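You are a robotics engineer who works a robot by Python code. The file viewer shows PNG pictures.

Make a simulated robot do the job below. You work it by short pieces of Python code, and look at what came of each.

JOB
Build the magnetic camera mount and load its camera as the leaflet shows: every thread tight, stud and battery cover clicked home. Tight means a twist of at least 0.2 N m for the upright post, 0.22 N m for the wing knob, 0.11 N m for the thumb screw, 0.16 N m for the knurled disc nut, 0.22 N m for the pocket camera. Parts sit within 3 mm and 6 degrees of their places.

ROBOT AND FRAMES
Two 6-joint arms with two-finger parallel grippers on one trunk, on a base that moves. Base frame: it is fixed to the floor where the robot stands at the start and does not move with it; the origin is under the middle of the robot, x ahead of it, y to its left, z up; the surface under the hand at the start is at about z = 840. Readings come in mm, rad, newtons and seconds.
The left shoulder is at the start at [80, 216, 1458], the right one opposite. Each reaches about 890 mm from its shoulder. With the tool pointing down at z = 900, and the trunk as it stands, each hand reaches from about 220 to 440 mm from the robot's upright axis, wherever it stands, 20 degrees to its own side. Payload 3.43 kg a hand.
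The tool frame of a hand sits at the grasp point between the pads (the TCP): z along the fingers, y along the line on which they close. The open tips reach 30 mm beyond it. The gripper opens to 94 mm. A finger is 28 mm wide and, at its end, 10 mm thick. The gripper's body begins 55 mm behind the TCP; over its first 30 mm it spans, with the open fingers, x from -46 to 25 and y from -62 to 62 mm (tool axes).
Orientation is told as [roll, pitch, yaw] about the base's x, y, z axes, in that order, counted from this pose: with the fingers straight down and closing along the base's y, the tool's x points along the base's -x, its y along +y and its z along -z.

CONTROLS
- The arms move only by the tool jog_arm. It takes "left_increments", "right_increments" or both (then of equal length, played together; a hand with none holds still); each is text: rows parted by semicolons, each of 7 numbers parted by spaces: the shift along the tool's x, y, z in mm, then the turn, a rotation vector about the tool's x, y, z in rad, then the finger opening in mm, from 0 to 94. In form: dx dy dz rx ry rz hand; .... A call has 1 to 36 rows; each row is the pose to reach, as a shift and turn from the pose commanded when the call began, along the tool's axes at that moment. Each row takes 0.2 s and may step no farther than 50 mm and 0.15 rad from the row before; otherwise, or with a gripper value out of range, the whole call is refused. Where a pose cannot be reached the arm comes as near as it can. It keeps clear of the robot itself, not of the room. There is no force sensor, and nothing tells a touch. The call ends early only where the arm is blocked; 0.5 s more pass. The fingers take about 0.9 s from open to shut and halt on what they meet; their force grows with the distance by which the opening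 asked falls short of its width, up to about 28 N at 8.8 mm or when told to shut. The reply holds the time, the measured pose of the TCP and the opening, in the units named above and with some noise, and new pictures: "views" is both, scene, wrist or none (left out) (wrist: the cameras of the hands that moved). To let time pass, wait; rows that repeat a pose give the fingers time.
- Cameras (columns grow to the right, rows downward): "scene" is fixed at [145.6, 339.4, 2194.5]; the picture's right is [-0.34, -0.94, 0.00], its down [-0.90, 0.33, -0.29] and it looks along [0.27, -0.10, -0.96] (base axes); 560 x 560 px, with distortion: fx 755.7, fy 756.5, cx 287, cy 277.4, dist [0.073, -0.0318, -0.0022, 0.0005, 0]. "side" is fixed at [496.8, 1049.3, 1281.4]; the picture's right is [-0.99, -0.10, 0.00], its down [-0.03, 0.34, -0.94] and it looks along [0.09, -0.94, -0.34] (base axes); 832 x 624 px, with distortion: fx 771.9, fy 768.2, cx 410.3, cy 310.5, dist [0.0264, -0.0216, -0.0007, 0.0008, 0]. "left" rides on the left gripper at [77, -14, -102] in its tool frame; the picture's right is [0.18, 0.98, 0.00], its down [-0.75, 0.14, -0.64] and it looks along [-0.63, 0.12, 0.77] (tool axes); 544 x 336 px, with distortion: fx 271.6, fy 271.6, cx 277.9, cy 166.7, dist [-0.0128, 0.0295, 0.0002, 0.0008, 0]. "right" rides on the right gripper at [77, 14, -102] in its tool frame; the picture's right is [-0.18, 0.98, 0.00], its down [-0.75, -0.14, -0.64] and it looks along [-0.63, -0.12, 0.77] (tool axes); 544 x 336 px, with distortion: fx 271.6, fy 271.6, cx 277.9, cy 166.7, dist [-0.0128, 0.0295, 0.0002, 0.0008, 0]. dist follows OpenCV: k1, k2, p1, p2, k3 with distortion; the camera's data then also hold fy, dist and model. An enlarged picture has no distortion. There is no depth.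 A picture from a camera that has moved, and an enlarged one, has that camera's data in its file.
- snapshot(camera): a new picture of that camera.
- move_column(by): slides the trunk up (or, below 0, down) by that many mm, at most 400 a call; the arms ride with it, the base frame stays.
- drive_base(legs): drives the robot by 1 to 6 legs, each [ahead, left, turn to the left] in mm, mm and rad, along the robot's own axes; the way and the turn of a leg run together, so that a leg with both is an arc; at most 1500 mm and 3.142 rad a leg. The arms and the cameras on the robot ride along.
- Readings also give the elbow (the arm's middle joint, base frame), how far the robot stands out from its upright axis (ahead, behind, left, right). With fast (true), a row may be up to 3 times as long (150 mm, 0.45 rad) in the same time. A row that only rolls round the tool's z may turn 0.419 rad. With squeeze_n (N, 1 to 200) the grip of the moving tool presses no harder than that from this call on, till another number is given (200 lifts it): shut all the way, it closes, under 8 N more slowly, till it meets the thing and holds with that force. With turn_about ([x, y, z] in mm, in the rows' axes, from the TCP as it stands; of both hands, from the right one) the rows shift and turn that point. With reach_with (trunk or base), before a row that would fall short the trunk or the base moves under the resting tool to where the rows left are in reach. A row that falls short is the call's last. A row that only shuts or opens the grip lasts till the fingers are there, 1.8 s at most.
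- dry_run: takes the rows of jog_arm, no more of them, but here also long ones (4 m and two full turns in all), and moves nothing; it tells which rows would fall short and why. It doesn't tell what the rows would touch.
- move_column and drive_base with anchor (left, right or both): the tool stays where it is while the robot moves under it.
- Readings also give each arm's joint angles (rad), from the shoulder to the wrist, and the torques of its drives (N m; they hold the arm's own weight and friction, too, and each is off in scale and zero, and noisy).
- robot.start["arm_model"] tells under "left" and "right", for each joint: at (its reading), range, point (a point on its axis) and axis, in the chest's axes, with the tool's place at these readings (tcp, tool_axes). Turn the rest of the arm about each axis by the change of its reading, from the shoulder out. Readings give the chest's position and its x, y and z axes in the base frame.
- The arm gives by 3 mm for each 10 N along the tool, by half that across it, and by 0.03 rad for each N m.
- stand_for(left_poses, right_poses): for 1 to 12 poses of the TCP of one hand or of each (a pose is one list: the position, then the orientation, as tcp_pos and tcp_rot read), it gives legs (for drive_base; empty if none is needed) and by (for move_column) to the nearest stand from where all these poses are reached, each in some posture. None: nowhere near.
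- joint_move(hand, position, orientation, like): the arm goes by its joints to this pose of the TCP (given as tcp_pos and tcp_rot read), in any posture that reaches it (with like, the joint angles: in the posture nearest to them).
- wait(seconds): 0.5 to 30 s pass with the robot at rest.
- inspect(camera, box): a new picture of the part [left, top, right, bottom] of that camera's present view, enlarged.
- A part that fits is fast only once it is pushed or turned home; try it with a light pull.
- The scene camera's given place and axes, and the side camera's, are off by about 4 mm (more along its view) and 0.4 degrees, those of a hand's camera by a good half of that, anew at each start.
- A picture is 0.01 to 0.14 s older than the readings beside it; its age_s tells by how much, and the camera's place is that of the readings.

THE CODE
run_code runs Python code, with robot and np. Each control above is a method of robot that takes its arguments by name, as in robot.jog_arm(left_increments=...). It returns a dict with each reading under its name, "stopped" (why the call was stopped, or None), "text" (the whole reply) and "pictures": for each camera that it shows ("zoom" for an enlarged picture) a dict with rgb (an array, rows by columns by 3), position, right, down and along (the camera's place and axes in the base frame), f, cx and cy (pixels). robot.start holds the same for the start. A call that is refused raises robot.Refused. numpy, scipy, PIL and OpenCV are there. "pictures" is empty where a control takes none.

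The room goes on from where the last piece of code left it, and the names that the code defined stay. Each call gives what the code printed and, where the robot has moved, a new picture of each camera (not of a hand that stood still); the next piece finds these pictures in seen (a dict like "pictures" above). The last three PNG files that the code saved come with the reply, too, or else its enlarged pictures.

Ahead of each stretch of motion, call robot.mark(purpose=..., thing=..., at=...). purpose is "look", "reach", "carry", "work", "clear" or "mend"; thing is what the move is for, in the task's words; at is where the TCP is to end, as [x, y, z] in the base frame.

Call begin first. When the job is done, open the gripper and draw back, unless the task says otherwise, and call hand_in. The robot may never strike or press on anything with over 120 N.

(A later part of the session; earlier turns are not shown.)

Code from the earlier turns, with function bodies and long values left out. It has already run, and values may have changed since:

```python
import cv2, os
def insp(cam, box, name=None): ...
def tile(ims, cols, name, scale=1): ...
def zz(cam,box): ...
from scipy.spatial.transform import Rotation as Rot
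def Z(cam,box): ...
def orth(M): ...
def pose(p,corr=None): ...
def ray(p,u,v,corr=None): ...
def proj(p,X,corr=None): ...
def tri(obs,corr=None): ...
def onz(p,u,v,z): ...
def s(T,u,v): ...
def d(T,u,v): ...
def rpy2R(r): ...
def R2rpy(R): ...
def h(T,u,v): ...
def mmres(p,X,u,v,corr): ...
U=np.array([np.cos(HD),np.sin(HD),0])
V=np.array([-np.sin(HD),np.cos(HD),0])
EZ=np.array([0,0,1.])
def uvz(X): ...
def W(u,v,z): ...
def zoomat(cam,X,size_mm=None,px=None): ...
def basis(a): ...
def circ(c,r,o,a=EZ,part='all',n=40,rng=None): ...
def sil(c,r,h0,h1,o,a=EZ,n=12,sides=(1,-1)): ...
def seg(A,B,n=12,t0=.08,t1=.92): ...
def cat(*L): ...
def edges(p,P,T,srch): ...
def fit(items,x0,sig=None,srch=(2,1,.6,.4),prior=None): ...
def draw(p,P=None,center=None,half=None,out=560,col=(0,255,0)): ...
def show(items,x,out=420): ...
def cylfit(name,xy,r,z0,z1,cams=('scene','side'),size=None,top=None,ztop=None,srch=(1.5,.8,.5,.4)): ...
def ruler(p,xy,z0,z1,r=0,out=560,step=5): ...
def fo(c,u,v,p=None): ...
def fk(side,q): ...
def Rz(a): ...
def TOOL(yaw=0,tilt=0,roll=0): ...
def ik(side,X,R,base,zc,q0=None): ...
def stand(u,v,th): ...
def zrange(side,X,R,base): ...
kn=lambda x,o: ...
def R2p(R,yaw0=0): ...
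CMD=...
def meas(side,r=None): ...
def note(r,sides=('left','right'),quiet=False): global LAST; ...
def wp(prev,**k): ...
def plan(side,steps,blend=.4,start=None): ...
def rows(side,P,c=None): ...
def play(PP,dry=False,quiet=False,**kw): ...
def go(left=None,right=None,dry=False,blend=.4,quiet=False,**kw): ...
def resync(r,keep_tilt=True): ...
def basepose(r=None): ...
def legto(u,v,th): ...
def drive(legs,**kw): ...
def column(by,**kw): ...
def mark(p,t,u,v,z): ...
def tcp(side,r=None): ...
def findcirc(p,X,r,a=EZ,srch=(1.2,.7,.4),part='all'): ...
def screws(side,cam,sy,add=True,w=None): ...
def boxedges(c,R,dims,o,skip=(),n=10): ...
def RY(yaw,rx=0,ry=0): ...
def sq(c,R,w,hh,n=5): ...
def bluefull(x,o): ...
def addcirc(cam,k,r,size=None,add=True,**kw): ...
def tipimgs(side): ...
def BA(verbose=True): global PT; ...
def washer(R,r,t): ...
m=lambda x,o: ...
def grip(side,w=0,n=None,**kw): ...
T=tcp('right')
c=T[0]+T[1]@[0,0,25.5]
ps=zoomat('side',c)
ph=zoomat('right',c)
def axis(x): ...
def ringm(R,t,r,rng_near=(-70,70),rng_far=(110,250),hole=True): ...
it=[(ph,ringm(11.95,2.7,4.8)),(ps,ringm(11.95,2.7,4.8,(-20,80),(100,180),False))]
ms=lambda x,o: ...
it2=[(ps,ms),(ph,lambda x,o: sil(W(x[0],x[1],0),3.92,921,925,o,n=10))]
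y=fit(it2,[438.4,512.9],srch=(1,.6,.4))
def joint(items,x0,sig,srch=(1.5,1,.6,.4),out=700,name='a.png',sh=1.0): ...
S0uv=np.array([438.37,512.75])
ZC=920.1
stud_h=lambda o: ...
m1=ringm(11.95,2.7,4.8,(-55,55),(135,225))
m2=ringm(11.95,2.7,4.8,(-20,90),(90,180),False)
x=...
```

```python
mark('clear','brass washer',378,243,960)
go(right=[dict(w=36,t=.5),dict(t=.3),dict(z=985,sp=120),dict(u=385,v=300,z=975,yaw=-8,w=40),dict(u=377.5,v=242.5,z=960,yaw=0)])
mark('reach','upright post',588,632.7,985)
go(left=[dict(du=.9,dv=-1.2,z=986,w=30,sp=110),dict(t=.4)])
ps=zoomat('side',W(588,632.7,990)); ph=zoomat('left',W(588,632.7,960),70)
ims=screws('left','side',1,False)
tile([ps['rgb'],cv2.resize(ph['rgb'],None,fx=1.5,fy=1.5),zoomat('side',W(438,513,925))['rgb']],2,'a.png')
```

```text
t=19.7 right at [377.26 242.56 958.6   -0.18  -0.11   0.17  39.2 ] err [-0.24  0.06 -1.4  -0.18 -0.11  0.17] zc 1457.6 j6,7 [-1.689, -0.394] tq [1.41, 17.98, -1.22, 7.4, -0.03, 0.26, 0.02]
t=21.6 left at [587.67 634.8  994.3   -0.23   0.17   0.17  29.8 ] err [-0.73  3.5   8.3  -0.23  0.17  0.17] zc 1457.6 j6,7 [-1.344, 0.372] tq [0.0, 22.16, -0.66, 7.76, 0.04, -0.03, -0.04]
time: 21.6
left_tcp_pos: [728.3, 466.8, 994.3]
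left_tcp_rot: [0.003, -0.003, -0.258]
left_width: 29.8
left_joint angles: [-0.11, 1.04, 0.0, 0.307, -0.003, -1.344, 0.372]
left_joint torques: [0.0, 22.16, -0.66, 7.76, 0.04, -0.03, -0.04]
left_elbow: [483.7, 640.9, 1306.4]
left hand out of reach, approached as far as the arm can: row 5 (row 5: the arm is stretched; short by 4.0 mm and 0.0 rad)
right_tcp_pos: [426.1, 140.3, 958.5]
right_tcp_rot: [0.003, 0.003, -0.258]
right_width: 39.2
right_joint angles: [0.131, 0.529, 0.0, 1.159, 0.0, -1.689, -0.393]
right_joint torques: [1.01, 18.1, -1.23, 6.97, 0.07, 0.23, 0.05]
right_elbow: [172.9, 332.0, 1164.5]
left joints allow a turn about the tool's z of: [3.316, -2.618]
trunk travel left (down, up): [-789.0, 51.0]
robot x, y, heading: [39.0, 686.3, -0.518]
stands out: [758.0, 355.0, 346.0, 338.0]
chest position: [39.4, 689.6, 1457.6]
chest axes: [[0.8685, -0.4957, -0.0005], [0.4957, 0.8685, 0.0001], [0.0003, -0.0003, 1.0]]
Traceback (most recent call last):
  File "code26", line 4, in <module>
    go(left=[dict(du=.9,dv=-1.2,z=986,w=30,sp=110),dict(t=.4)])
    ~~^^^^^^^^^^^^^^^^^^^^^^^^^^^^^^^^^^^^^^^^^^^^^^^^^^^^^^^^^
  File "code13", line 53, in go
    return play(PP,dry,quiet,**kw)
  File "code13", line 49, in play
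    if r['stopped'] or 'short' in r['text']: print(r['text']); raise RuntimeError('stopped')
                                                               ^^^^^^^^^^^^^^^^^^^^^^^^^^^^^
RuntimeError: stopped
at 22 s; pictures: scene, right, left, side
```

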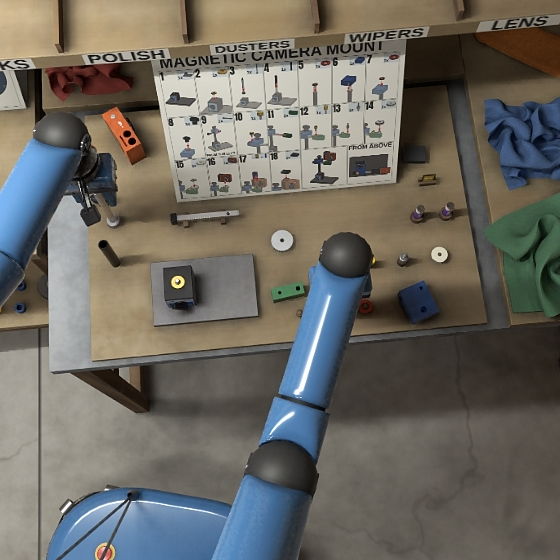

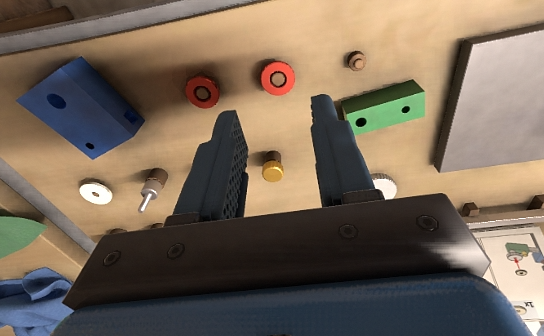

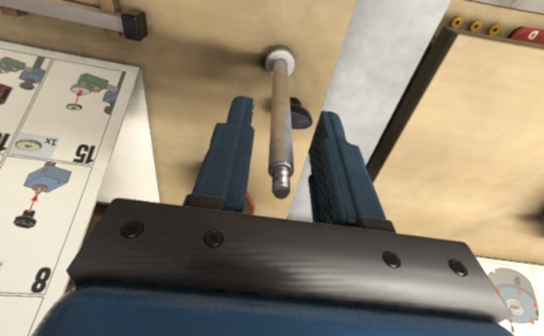

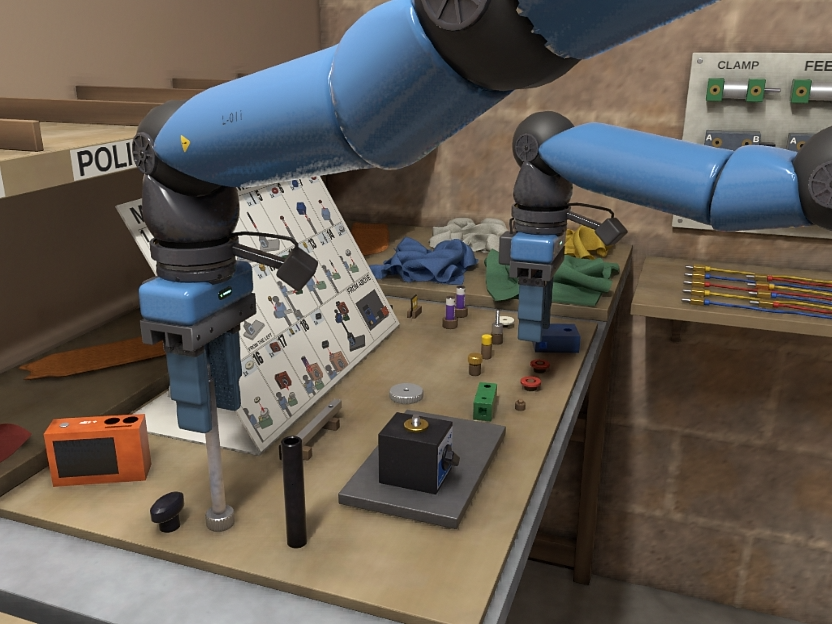

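```python
def safe(left=None,right=None,**kw):
    import io,contextlib
    with contextlib.redirect_stdout(io.StringIO()): t=go(left=left,right=right,dry=True,blend=kw.get('blend',.4))
    if 'every row' not in t: print(t); raise RuntimeError('not in reach')
    return go(left=left,right=right,**kw)
r=column(-35,anchor='left')
CMD['left'][:3]=meas('left')[:3]
safe(left=[dict(u=588.2,v=632.5,z=986,sp=40),dict(t=.3)])
def rodm(x,o,z0,z1,r=5.95,n=12,sides=(1,-1)): return sil(W(x[0],x[1],z0),r,0,z1-z0,o,axis(x[2:4]) if len(x)>2 else EZ,n=n,sides=sides)
ps=zoomat('side',W(588,632.7,940),170); ph=zoomat('left',W(588,632.7,960),110)
it=[(ph,lambda x,o:cat(rodm(x,o,890,1000),circ(W(x[0],x[1],1015.8),3,o,n=20)))]
x=fit(it,[588,632.7],srch=(2,1,.6,.4)); print(x,fit.rms)
T=tcp('left'); print('post in tool',T[1].T@(W(*x,986)-T[0]))
ims=screws('left','side',1,False)
tile(show(it,x,500)+ims,3,'a.png')
```

```text
t=22.9 left at [587.77 634.82 994.7   -0.23   0.17   0.06  29.8 ] err [-0.63  3.52  8.7  -0.23  0.17  0.06] zc 1421.5 j6,7 [-1.555, 0.37] tq [0.23, 22.65, -0.6, 7.54, 0.05, 0.04, -0.05]
t=22.9 right at [378.09 242.15 924.8   -0.23  -0.17   0.06  39.2 ] err [ 0.59 -0.35 -0.2  -0.23 -0.17  0.06] zc 1421.5 j6,7 [-1.693, -0.393] tq [0.97, 17.94, -1.12, 6.89, 0.07, 0.3, 0.05]
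chest moved -36.09999999999991
t=24.0 left at [586.27 631.44 985.4   -0.23   0.17   0.17  29.8 ] err [-1.93 -1.06 -0.6  -0.23  0.17  0.17] zc 1421.5 j6,7 [-1.517, 0.375] tq [-0.39, 21.68, -0.65, 7.91, 0.01, -0.04, -0.02]
[587.26 631.44] 0.15005717208967867
post in tool [-0.99  0.01 -0.6 ]
left side -1 [-0.21 -0.13  2.73] 0.09
left side 1 [-0.17 -0.15  2.36] 0.05
at 24 s; pictures: scene, right, left, side, a.png
```

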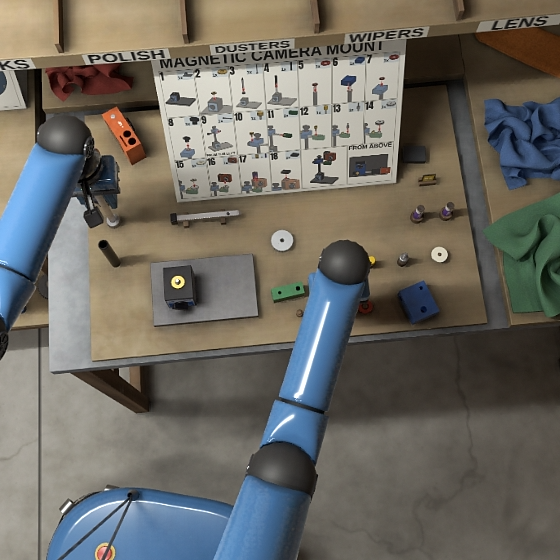

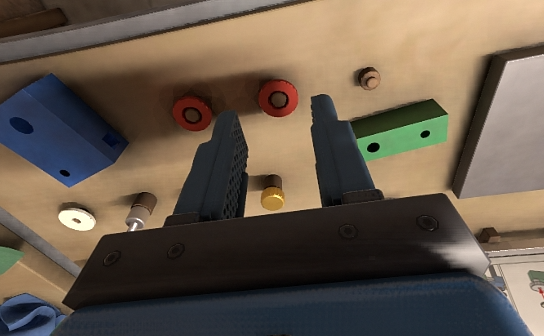

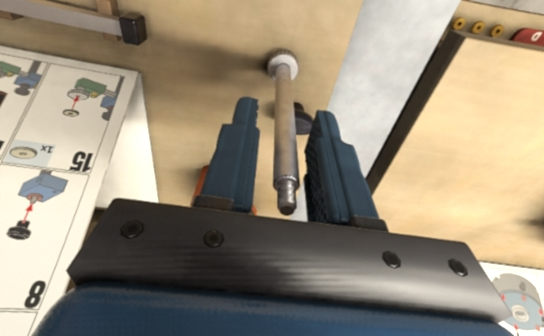

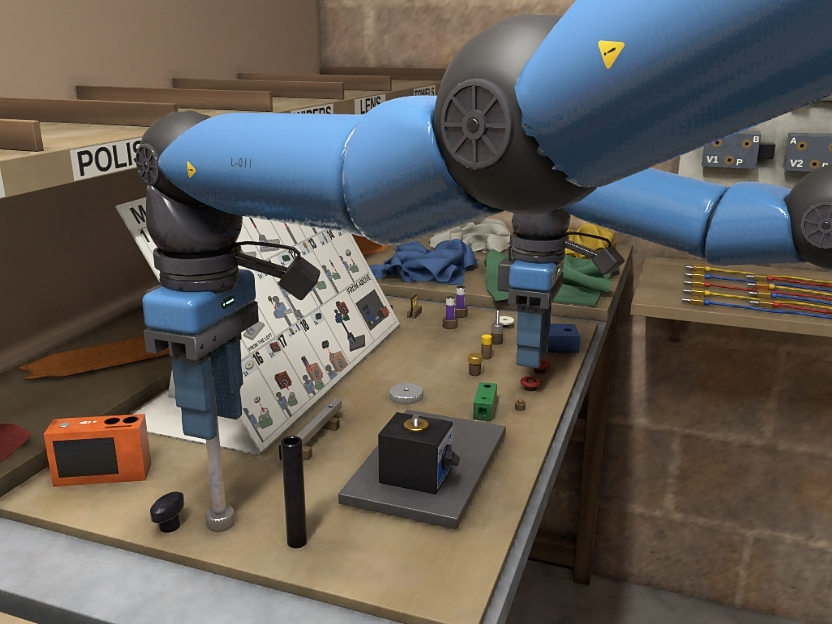

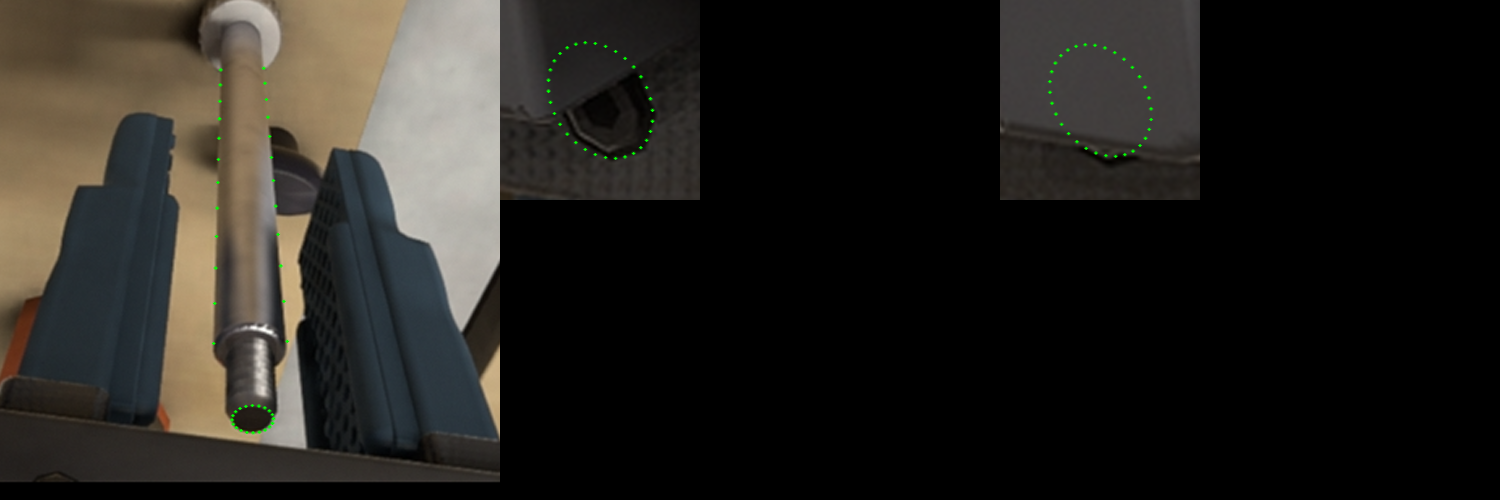

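```python
q=wp(CMD['left'],du=1.6,dv=.4)
play({'left':np.array([q,q,wp(q,w=0),wp(q,w=0)])},squeeze_n=200)
mark('carry','upright post',438.4,512.8,1070)
column(85)
ph=zoomat('left',W(588,632.7,1040),110); T=tcp('left'); c=uvz(T[0])
ps=zoomat('side',W(588,632.7,1000),190)
it=[(ph,lambda x,o:cat(rodm(x,o,c[2]-100,c[2]-40),circ(W(x[0],x[1],c[2]-100)+axis(x[2:4])*(130.4),3,o,n=20))),(ps,lambda x,o:rodm(x,o,c[2]-100,c[2]-40))]
x=fit(it,[c[0],c[1],0,0],srch=(2,1,.6,.4)); print(x,fit.rms,c)
tile(show(it,x,500),2,'a.png')
```

```text
t=25.4 left at [588.79 631.68 985.9   -0.29   0.23   0.23  11.5 ] err [-1.01 -1.22 -0.1  -0.29  0.23  0.23] zc 1421.5 j6,7 [-1.503, 0.375] tq [-0.75, 21.54, -0.72, 7.61, 0.13, -0.08, -0.04]
t=27.0 left at [ 588.96  631.41 1069.9    -0.29    0.17    0.11   11.5 ] err [-0.84 -1.49 -1.1  -0.29  0.17  0.11] zc 1507.6 j6,7 [-1.496, 0.374] tq [-0.22, 23.61, -0.98, 8.68, 0.06, -0.06, -0.01]
t=27.0 right at [ 377.79  242.9  1009.2    -0.23   -0.17    0.17   39.2 ] err [ 0.29  0.4  -0.8  -0.23 -0.17  0.17] zc 1507.6 j6,7 [-1.689, -0.393] tq [1.01, 18.33, -1.29, 7.17, 0.05, 0.11, 0.06]
chest moved 86.09999999999991
[587.14 631.72   0.23   0.76] 0.20153378432896576 [ 588.96  631.41 1069.9 ]
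at 27 s; pictures: scene, right, left, side, a.png
```

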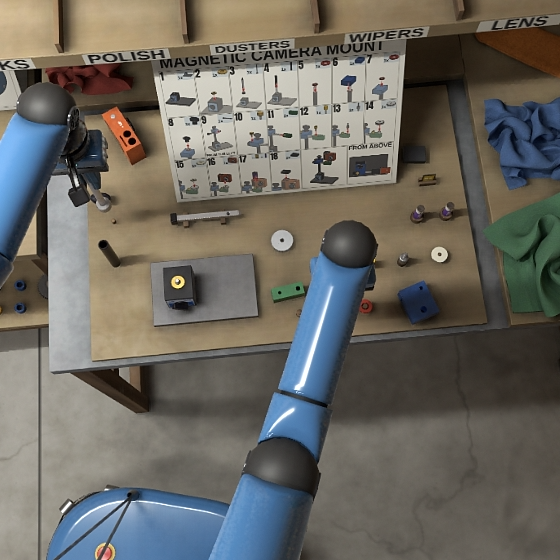

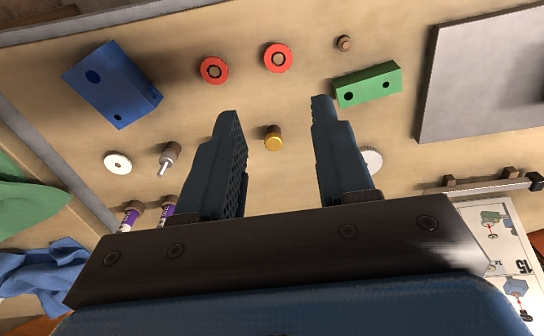

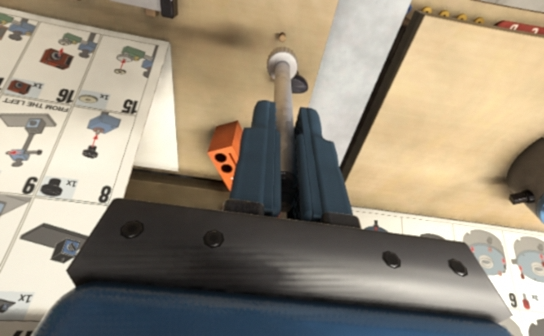

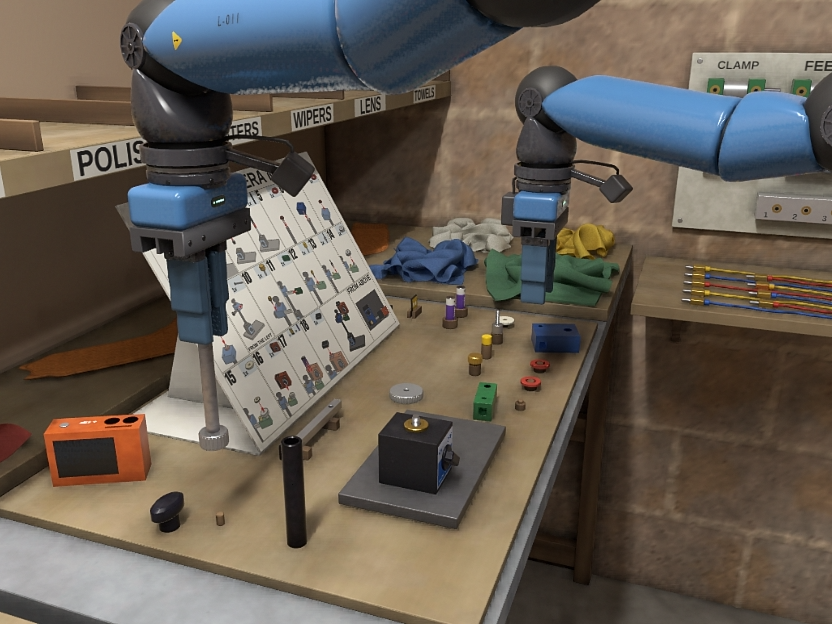

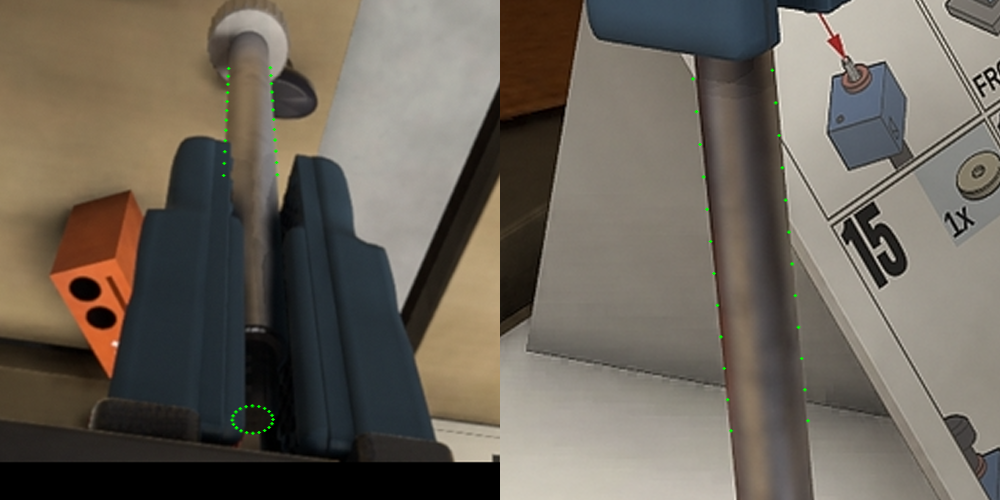

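```python
CMD['left'][:2]+=[-1.0,-1.2]
safe(left=[dict(u=540,v=560,z=1082,yaw=55),dict(u=438.4,v=512.8,z=1080,yaw=120),dict(z=1072,sp=40),dict(t=.3)])
T=tcp('left'); c=uvz(T[0]); zb=c[2]-133.6
ps=zoomat('side',W(438,513,940)); ps2=zoomat('side',W(438,513,1000)); ph=zoomat('left',W(438,513,935)); pc=zoomat('scene',W(438,513,950))
tile([ps['rgb'],cv2.resize(ph['rgb'],None,fx=1.5,fy=1.5),pc['rgb'],ps2['rgb']],2,'b.png')
```

```text
t=31.2 left at [ 438.49  511.77 1070.8   119.92    0.17    0.     11.5 ] err [ 0.09 -1.03 -1.2  -0.08  0.17  0.  ] zc 1507.7 j6,7 [-1.803, 2.77] tq [-0.19, 19.99, -0.76, 8.46, 0.09, 0.08, -0.02]
at 31 s; pictures: scene, left, side, b.png
```

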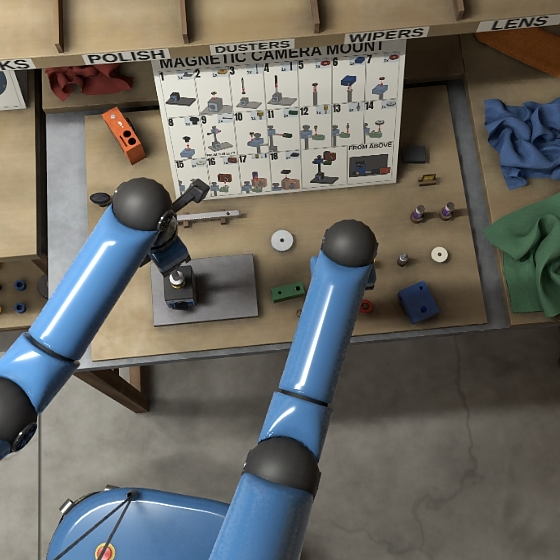

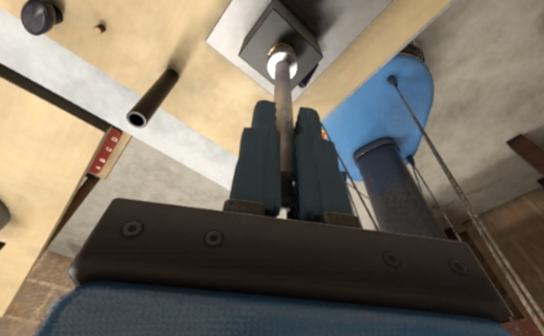

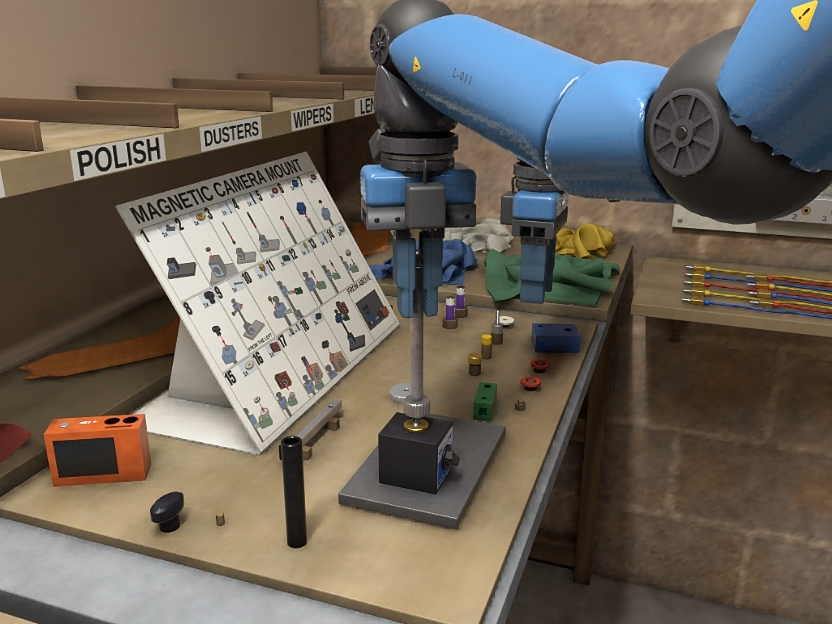

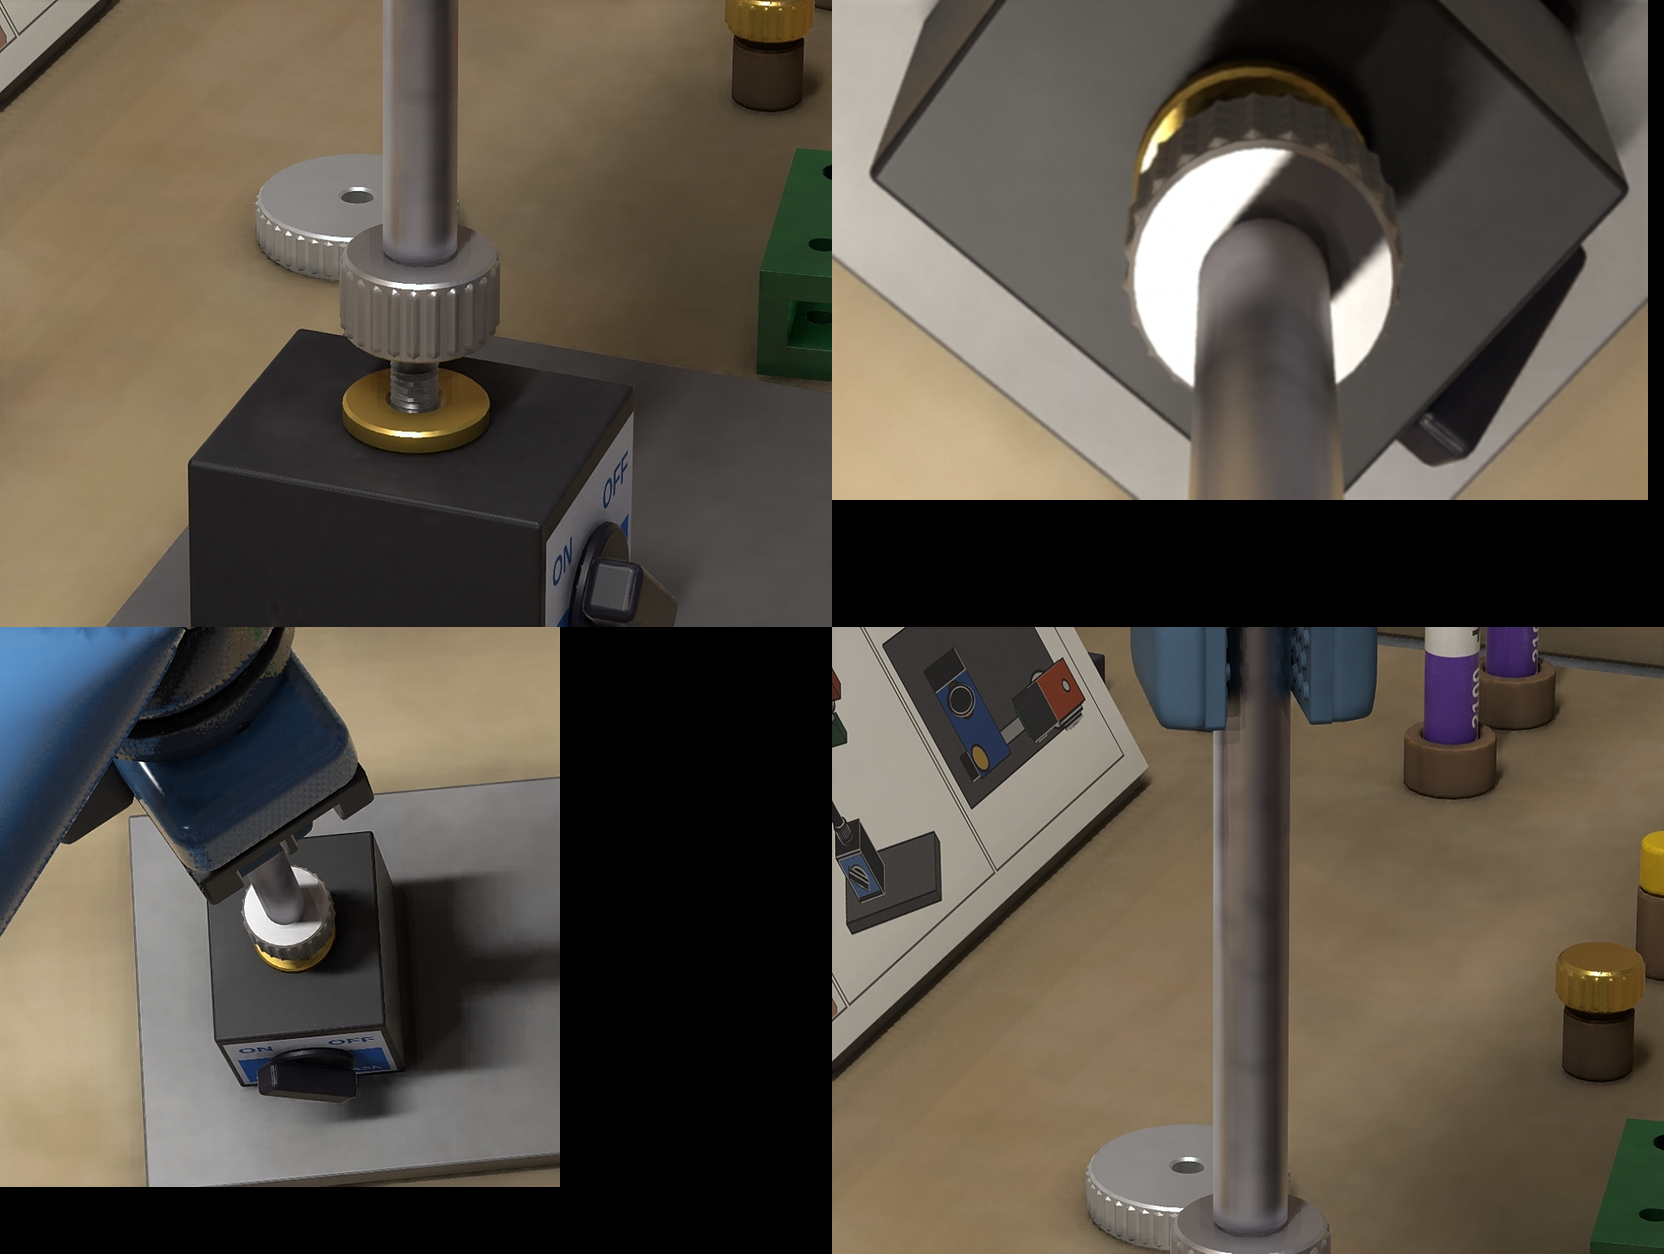

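```python
def postm(h0,h1,foot=(-100,100)):
    def m(x,o):
        b=W(*x[:3]); a=axis(x[3:5]); L=[sil(b,5.97,h0,h1,o,a,n=12)]
        if foot: L+=[circ(b+a*14,x[5],o,a,rng=foot,n=20),circ(b+a*14,5.97,o,a,rng=(-70,70),n=10)]
        return cat(*L)
    return m
CUBE=None
cubem=lambda x,o: boxedges(W(*x[:3]),RY(x[3]),[x[4],x[5],55],o)
x0=[438,511.8,937.2,0,0,12.1]
bw=lambda o: circ(W(*S0uv,ZC+.7),11.95,o,rng=(-45,45),n=12)
mh=postm(20,50); 
it=[(ps,postm(20,55)),(ps2,postm(25,95,None)),(pc,postm(22,45)),(ph,lambda x,o:cat(mh(x,o),bw(o)))]
x=joint(it,x0,[3,3,3,2,2,.5],out=400); print('foot - stud',x[:2]-S0uv)
x=fit(it[:3],x,[3,3,3,2,2,.5]); print(x,fit.rms)
```

```text
fit [438.26 511.07 936.41  -0.31  -0.11  11.91] shift [array([-0.56, -0.95, -0.95])] rms 0.13 (194, 198)
foot - stud [-0.11 -1.68]
[438.15 511.23 936.38  -0.06   0.03  11.78] 0.13518506135449163
at 31 s; pictures: a.png
```

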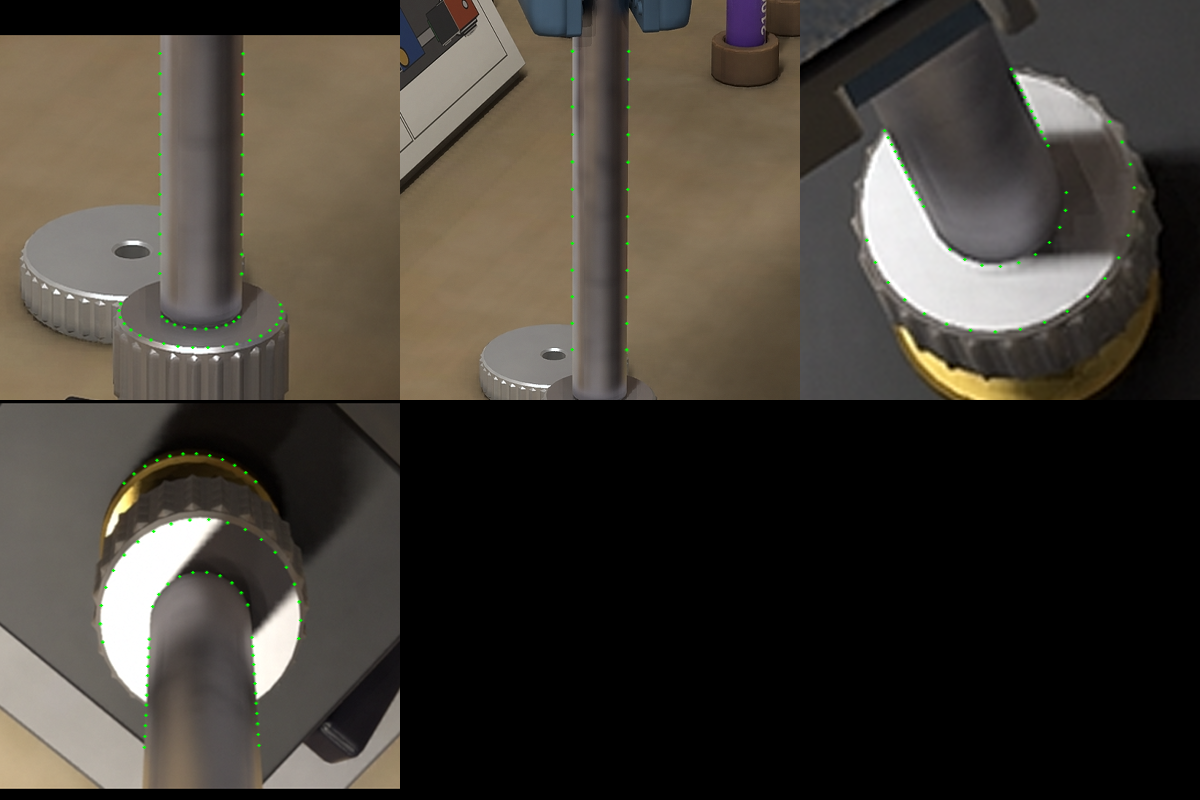

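```python
safe(left=[dict(du=.15,dv=1.7,dz=-1,sp=10),dict(dz=-6.5,sp=12),dict(t=.3)])
def postz(x0,cams=('side','scene'),show_=True):
    c=W(x0[0],x0[1],x0[2]+14); it=[(zoomat(cm,c),postm(20,45)) for cm in cams]
    x=fit(it,x0,[.3,.3,3,.2,.2,.05] if len(cams)==1 else [2,2,3,1,1,.05],srch=(2,1,.6,.4)); print('post',x,round(fit.rms,2))
    if show_: tile([draw(it[0][0],it[0][1](x,pose(it[0][0])[0])[0],center=W(438,513,935),half=160,out=640)]+show(it[1:],x,640),2,'a.png')
    return x
xp=postz([438.3,512.8,meas('left')[2]-134.4,0,0,11.8])
```

```text
t=32.9 left at [ 438.79  514.23 1063.5   119.92    0.17    0.     11.5 ] err [ 0.24 -0.27 -1.   -0.08  0.17  0.  ] zc 1507.7 j6,7 [-1.785, 2.765] tq [0.79, 20.2, -0.54, 8.42, -0.22, -0.09, 0.0]
post [438.5  512.85 929.27   0.01  -0.23  11.81] 0.16
at 33 s; pictures: scene, left, side, a.png
```

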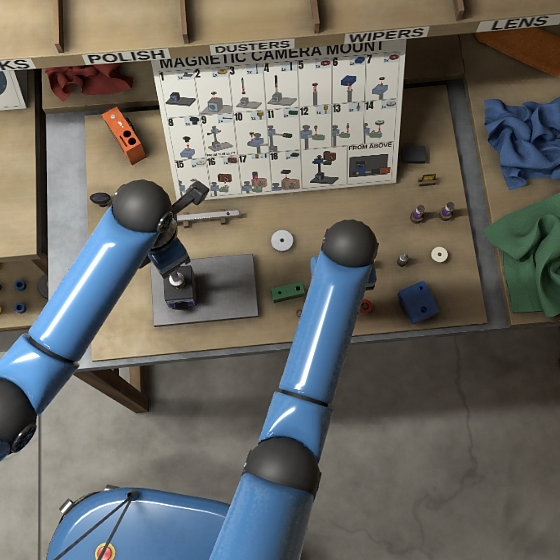

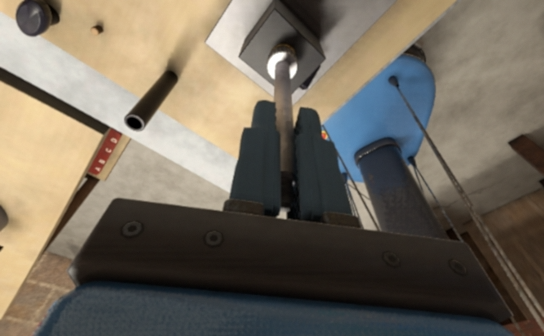

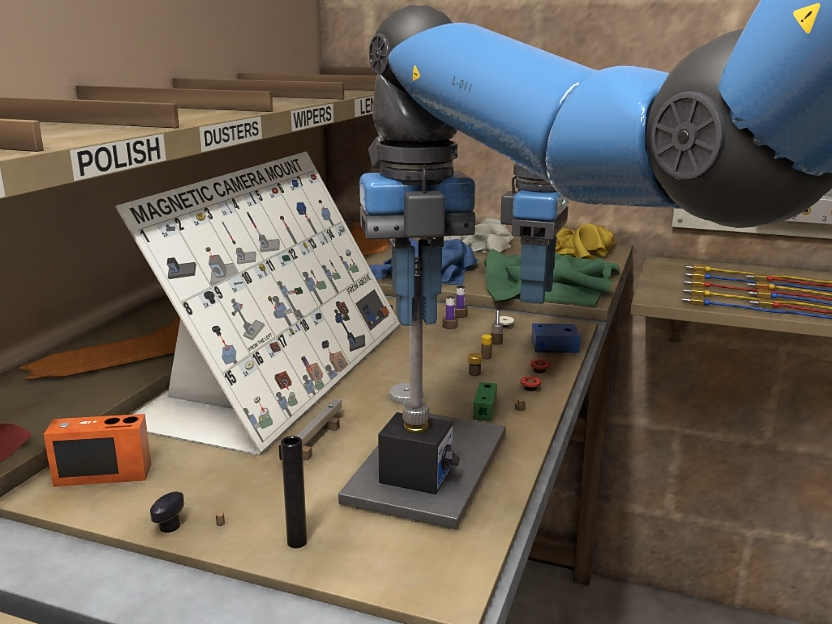

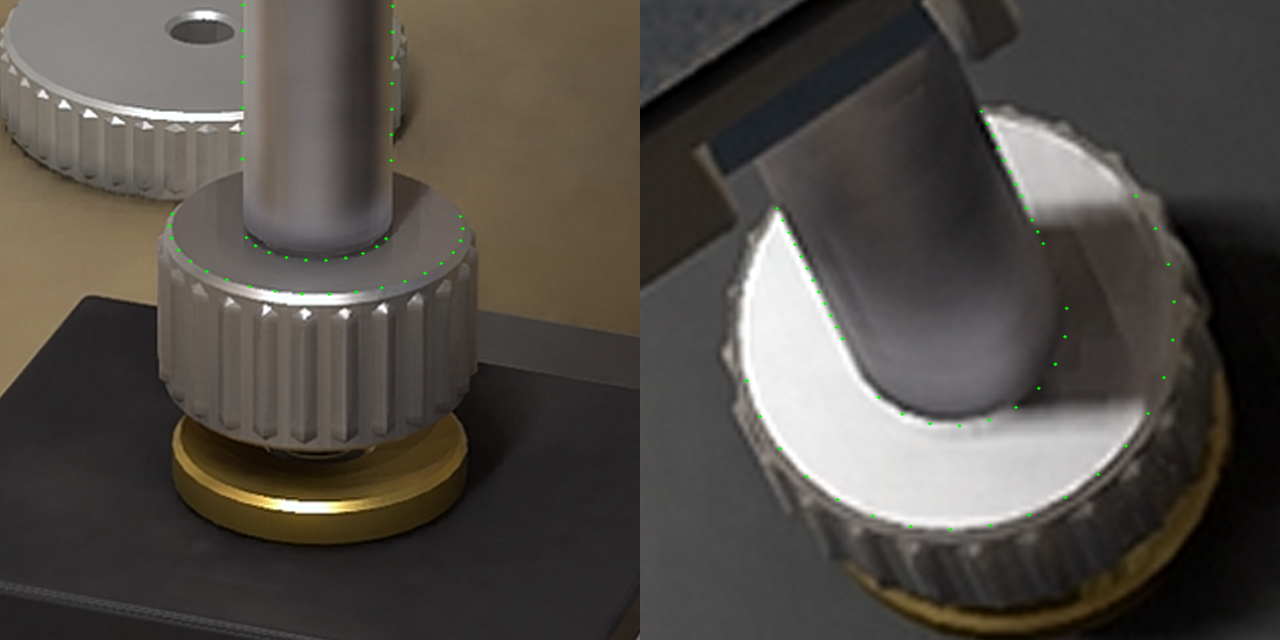

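```python
safe(left=[dict(dv=-.7,dz=-4.5,sp=10),dict(t=.3)])
xp=postz([438.3,512.8,meas('left')[2]-134.3,0,0,11.8])
```

```text
t=34.2 left at [ 438.88  514.25 1063.5   119.92    0.17    0.     11.5 ] err [ 0.33  0.45  3.5  -0.08  0.17  0.  ] zc 1508.3 j6,7 [-1.782, 2.765] tq [1.76, 15.3, -0.67, 6.47, -0.38, 0.07, 0.02]
post [438.44 512.84 929.25   0.01  -0.09  11.82] 0.15
at 34 s; pictures: scene, side, a.png
```

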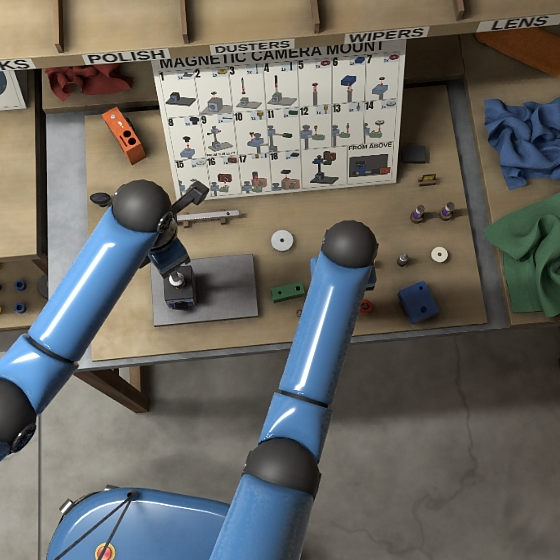

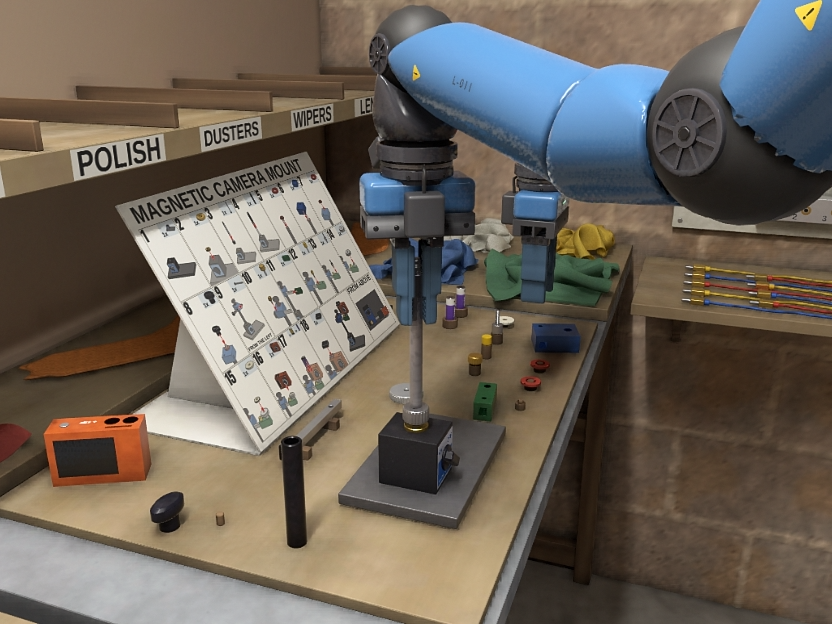

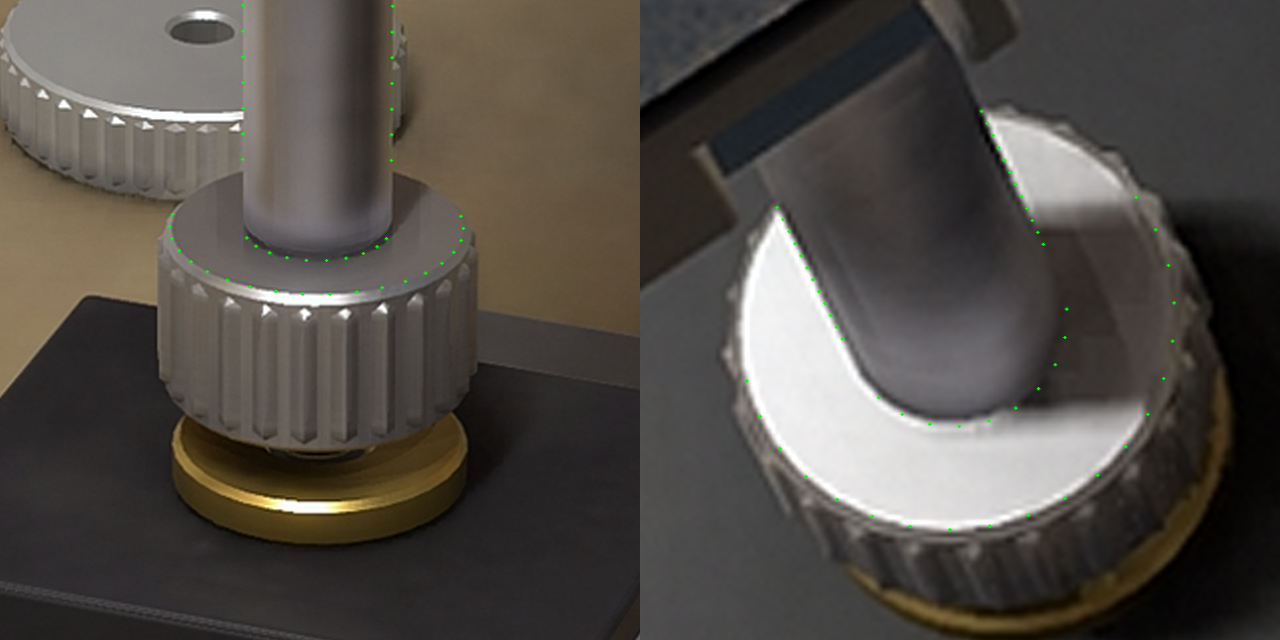

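```python
mark('work','upright post',438.4,512.8,1060)
safe(left=[dict(dyaw=-160,rs=90),dict(t=.2)])
xp=postz([438.4,512.8,meas('left')[2]-134.3,0,0,11.8])
```

```text
t=36.8 left at [ 439.12  512.56 1062.8   -39.82    0.17   -0.11   11.5 ] err [ 0.57 -1.24  2.8   0.18  0.17 -0.11] zc 1507.8 j6,7 [-1.778, -0.023] tq [0.75, 15.07, -0.83, 6.37, -0.32, -0.02, -0.04]
post [438.38 512.83 928.75  -0.04   0.05  11.81] 0.16
at 37 s; pictures: scene, left, side, a.png
```

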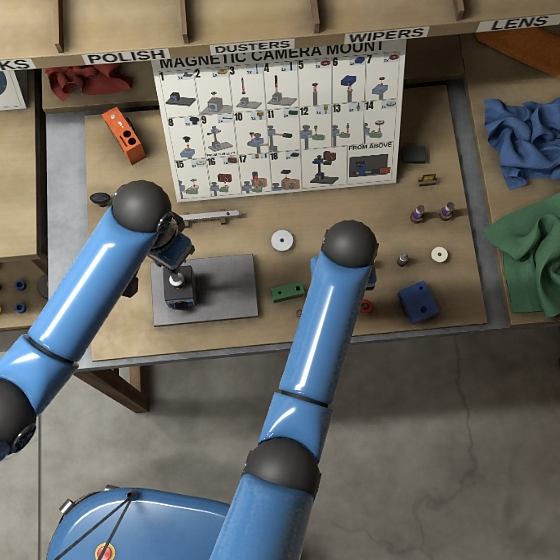

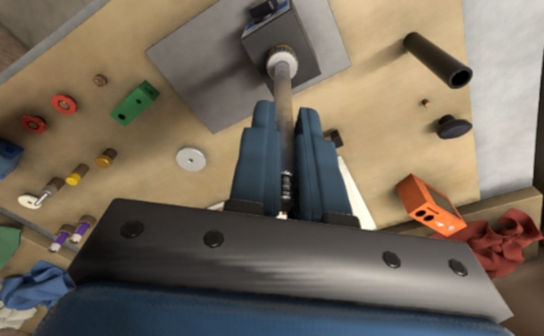

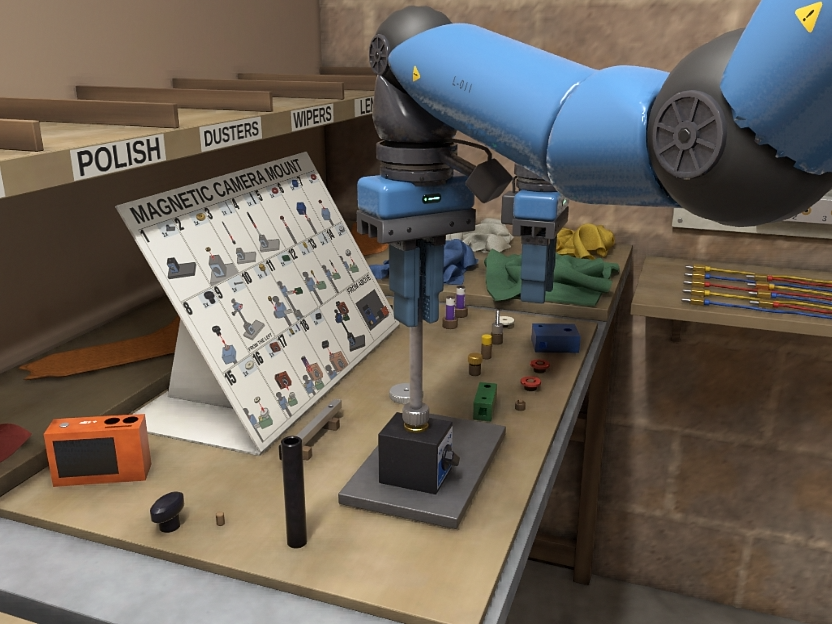

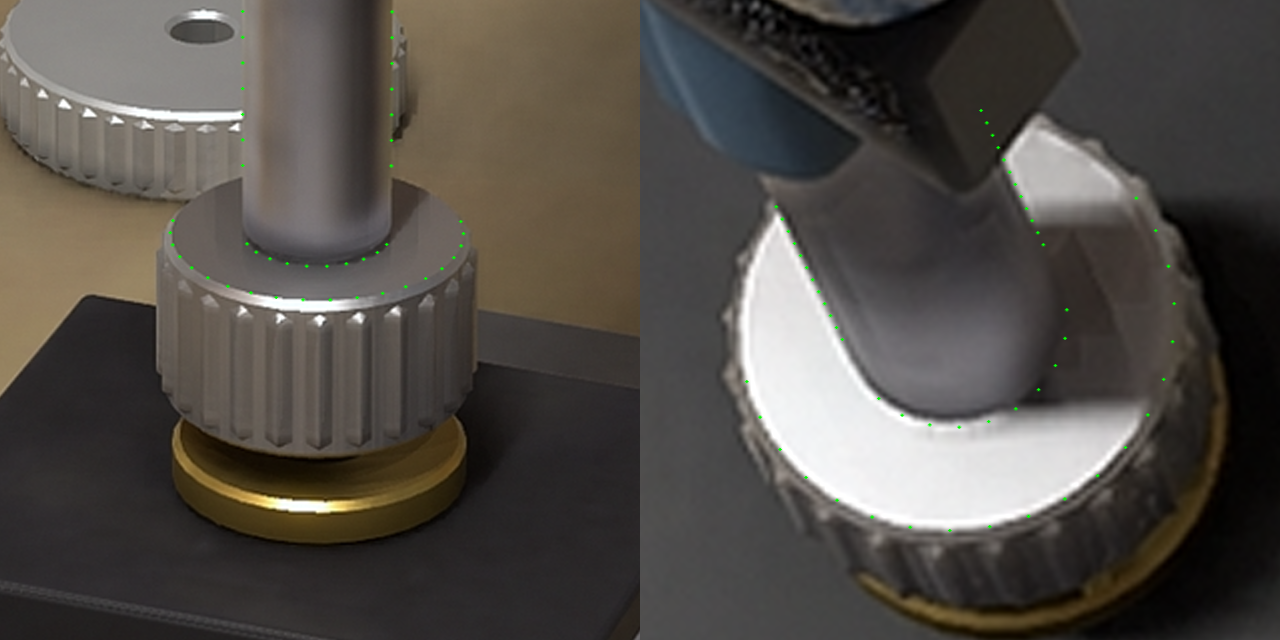

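```python
def rollrows(q,ang,rate=22):
    n=int(np.ceil(abs(ang)/rate))+1; wts=np.ones(n); 
    if n>2: wts[0]=wts[-1]=.5
    s=np.cumsum(wts)/wts.sum(); return [wp(q,dyaw=ang*k) for k in s]
def turn(side,ang,rate=22,dz=0,**kw):
    q=CMD[side]; P=[]
    if dz: q=wp(q,dz=dz); P.append(q)
    P+=rollrows(q,ang,rate); P.append(P[-1]); return play({side:np.array(P)},**kw)
def regrip(side,wopen,back,**kw):
    q=wp(CMD[side],w=wopen); P=[q]+rollrows(q,back); P+=[P[-1],wp(P[-1],w=0)]; return play({side:np.array(P)},**kw)
turn('left',-166)
for i in range(2):
    regrip('left',24,335); turn('left',-335,dz=-1)
    xp=postz([438.4,512.8,xp[2]-(1.75 if i==0 else 1.16),0,0,11.8])
```

```text
t=38.9 left at [ 439.13  513.7  1062.5  -205.71    0.17    0.11   11.5 ] err [ 0.58 -0.1   2.5   0.29  0.17  0.11] zc 1507.8 j6,7 [-1.778, -2.92] tq [1.6, 16.4, -0.79, 6.89, -0.24, 0.2, -0.03]
t=44.1 left at [ 439.41  512.63 1059.8   128.97   -0.     -0.11   11.5 ] err [ 0.86 -1.17 -0.2  -0.03 -0.   -0.11] zc 1506.9 j6,7 [-1.772, 2.925] tq [-0.19, 18.82, -0.59, 7.91, 0.02, 0.0, -0.04]
t=48.3 left at [ 438.58  512.62 1058.7  -206.22   -0.06    0.     11.4 ] err [ 0.03 -1.18 -0.3  -0.22 -0.06  0.  ] zc 1507.5 j6,7 [-1.77, -2.925] tq [0.74, 17.52, -0.68, 6.57, -0.17, -0.38, -0.06]
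post [438.38 512.83 926.94  -0.02  -0.    11.8 ] 0.16
t=53.9 left at [ 438.32  514.42 1059.3   128.91    0.11    0.11   11.3 ] err [-0.23  0.62  0.3  -0.09  0.11  0.11] zc 1507.7 j6,7 [-1.77, 2.923] tq [1.38, 18.99, -0.87, 8.32, -0.4, 0.17, 0.05]
t=57.9 left at [ 437.19  513.19 1057.3  -206.34    0.06   -0.06   11.3 ] err [-1.36 -0.61 -0.7  -0.34  0.06 -0.06] zc 1507.7 j6,7 [-1.766, -2.927] tq [1.39, 17.56, -0.78, 7.94, -0.36, 0.04, -0.03]
post [438.34 512.78 925.86  -0.12   0.16  11.83] 0.16
at 58 s; pictures: scene, left, side, a.png
```

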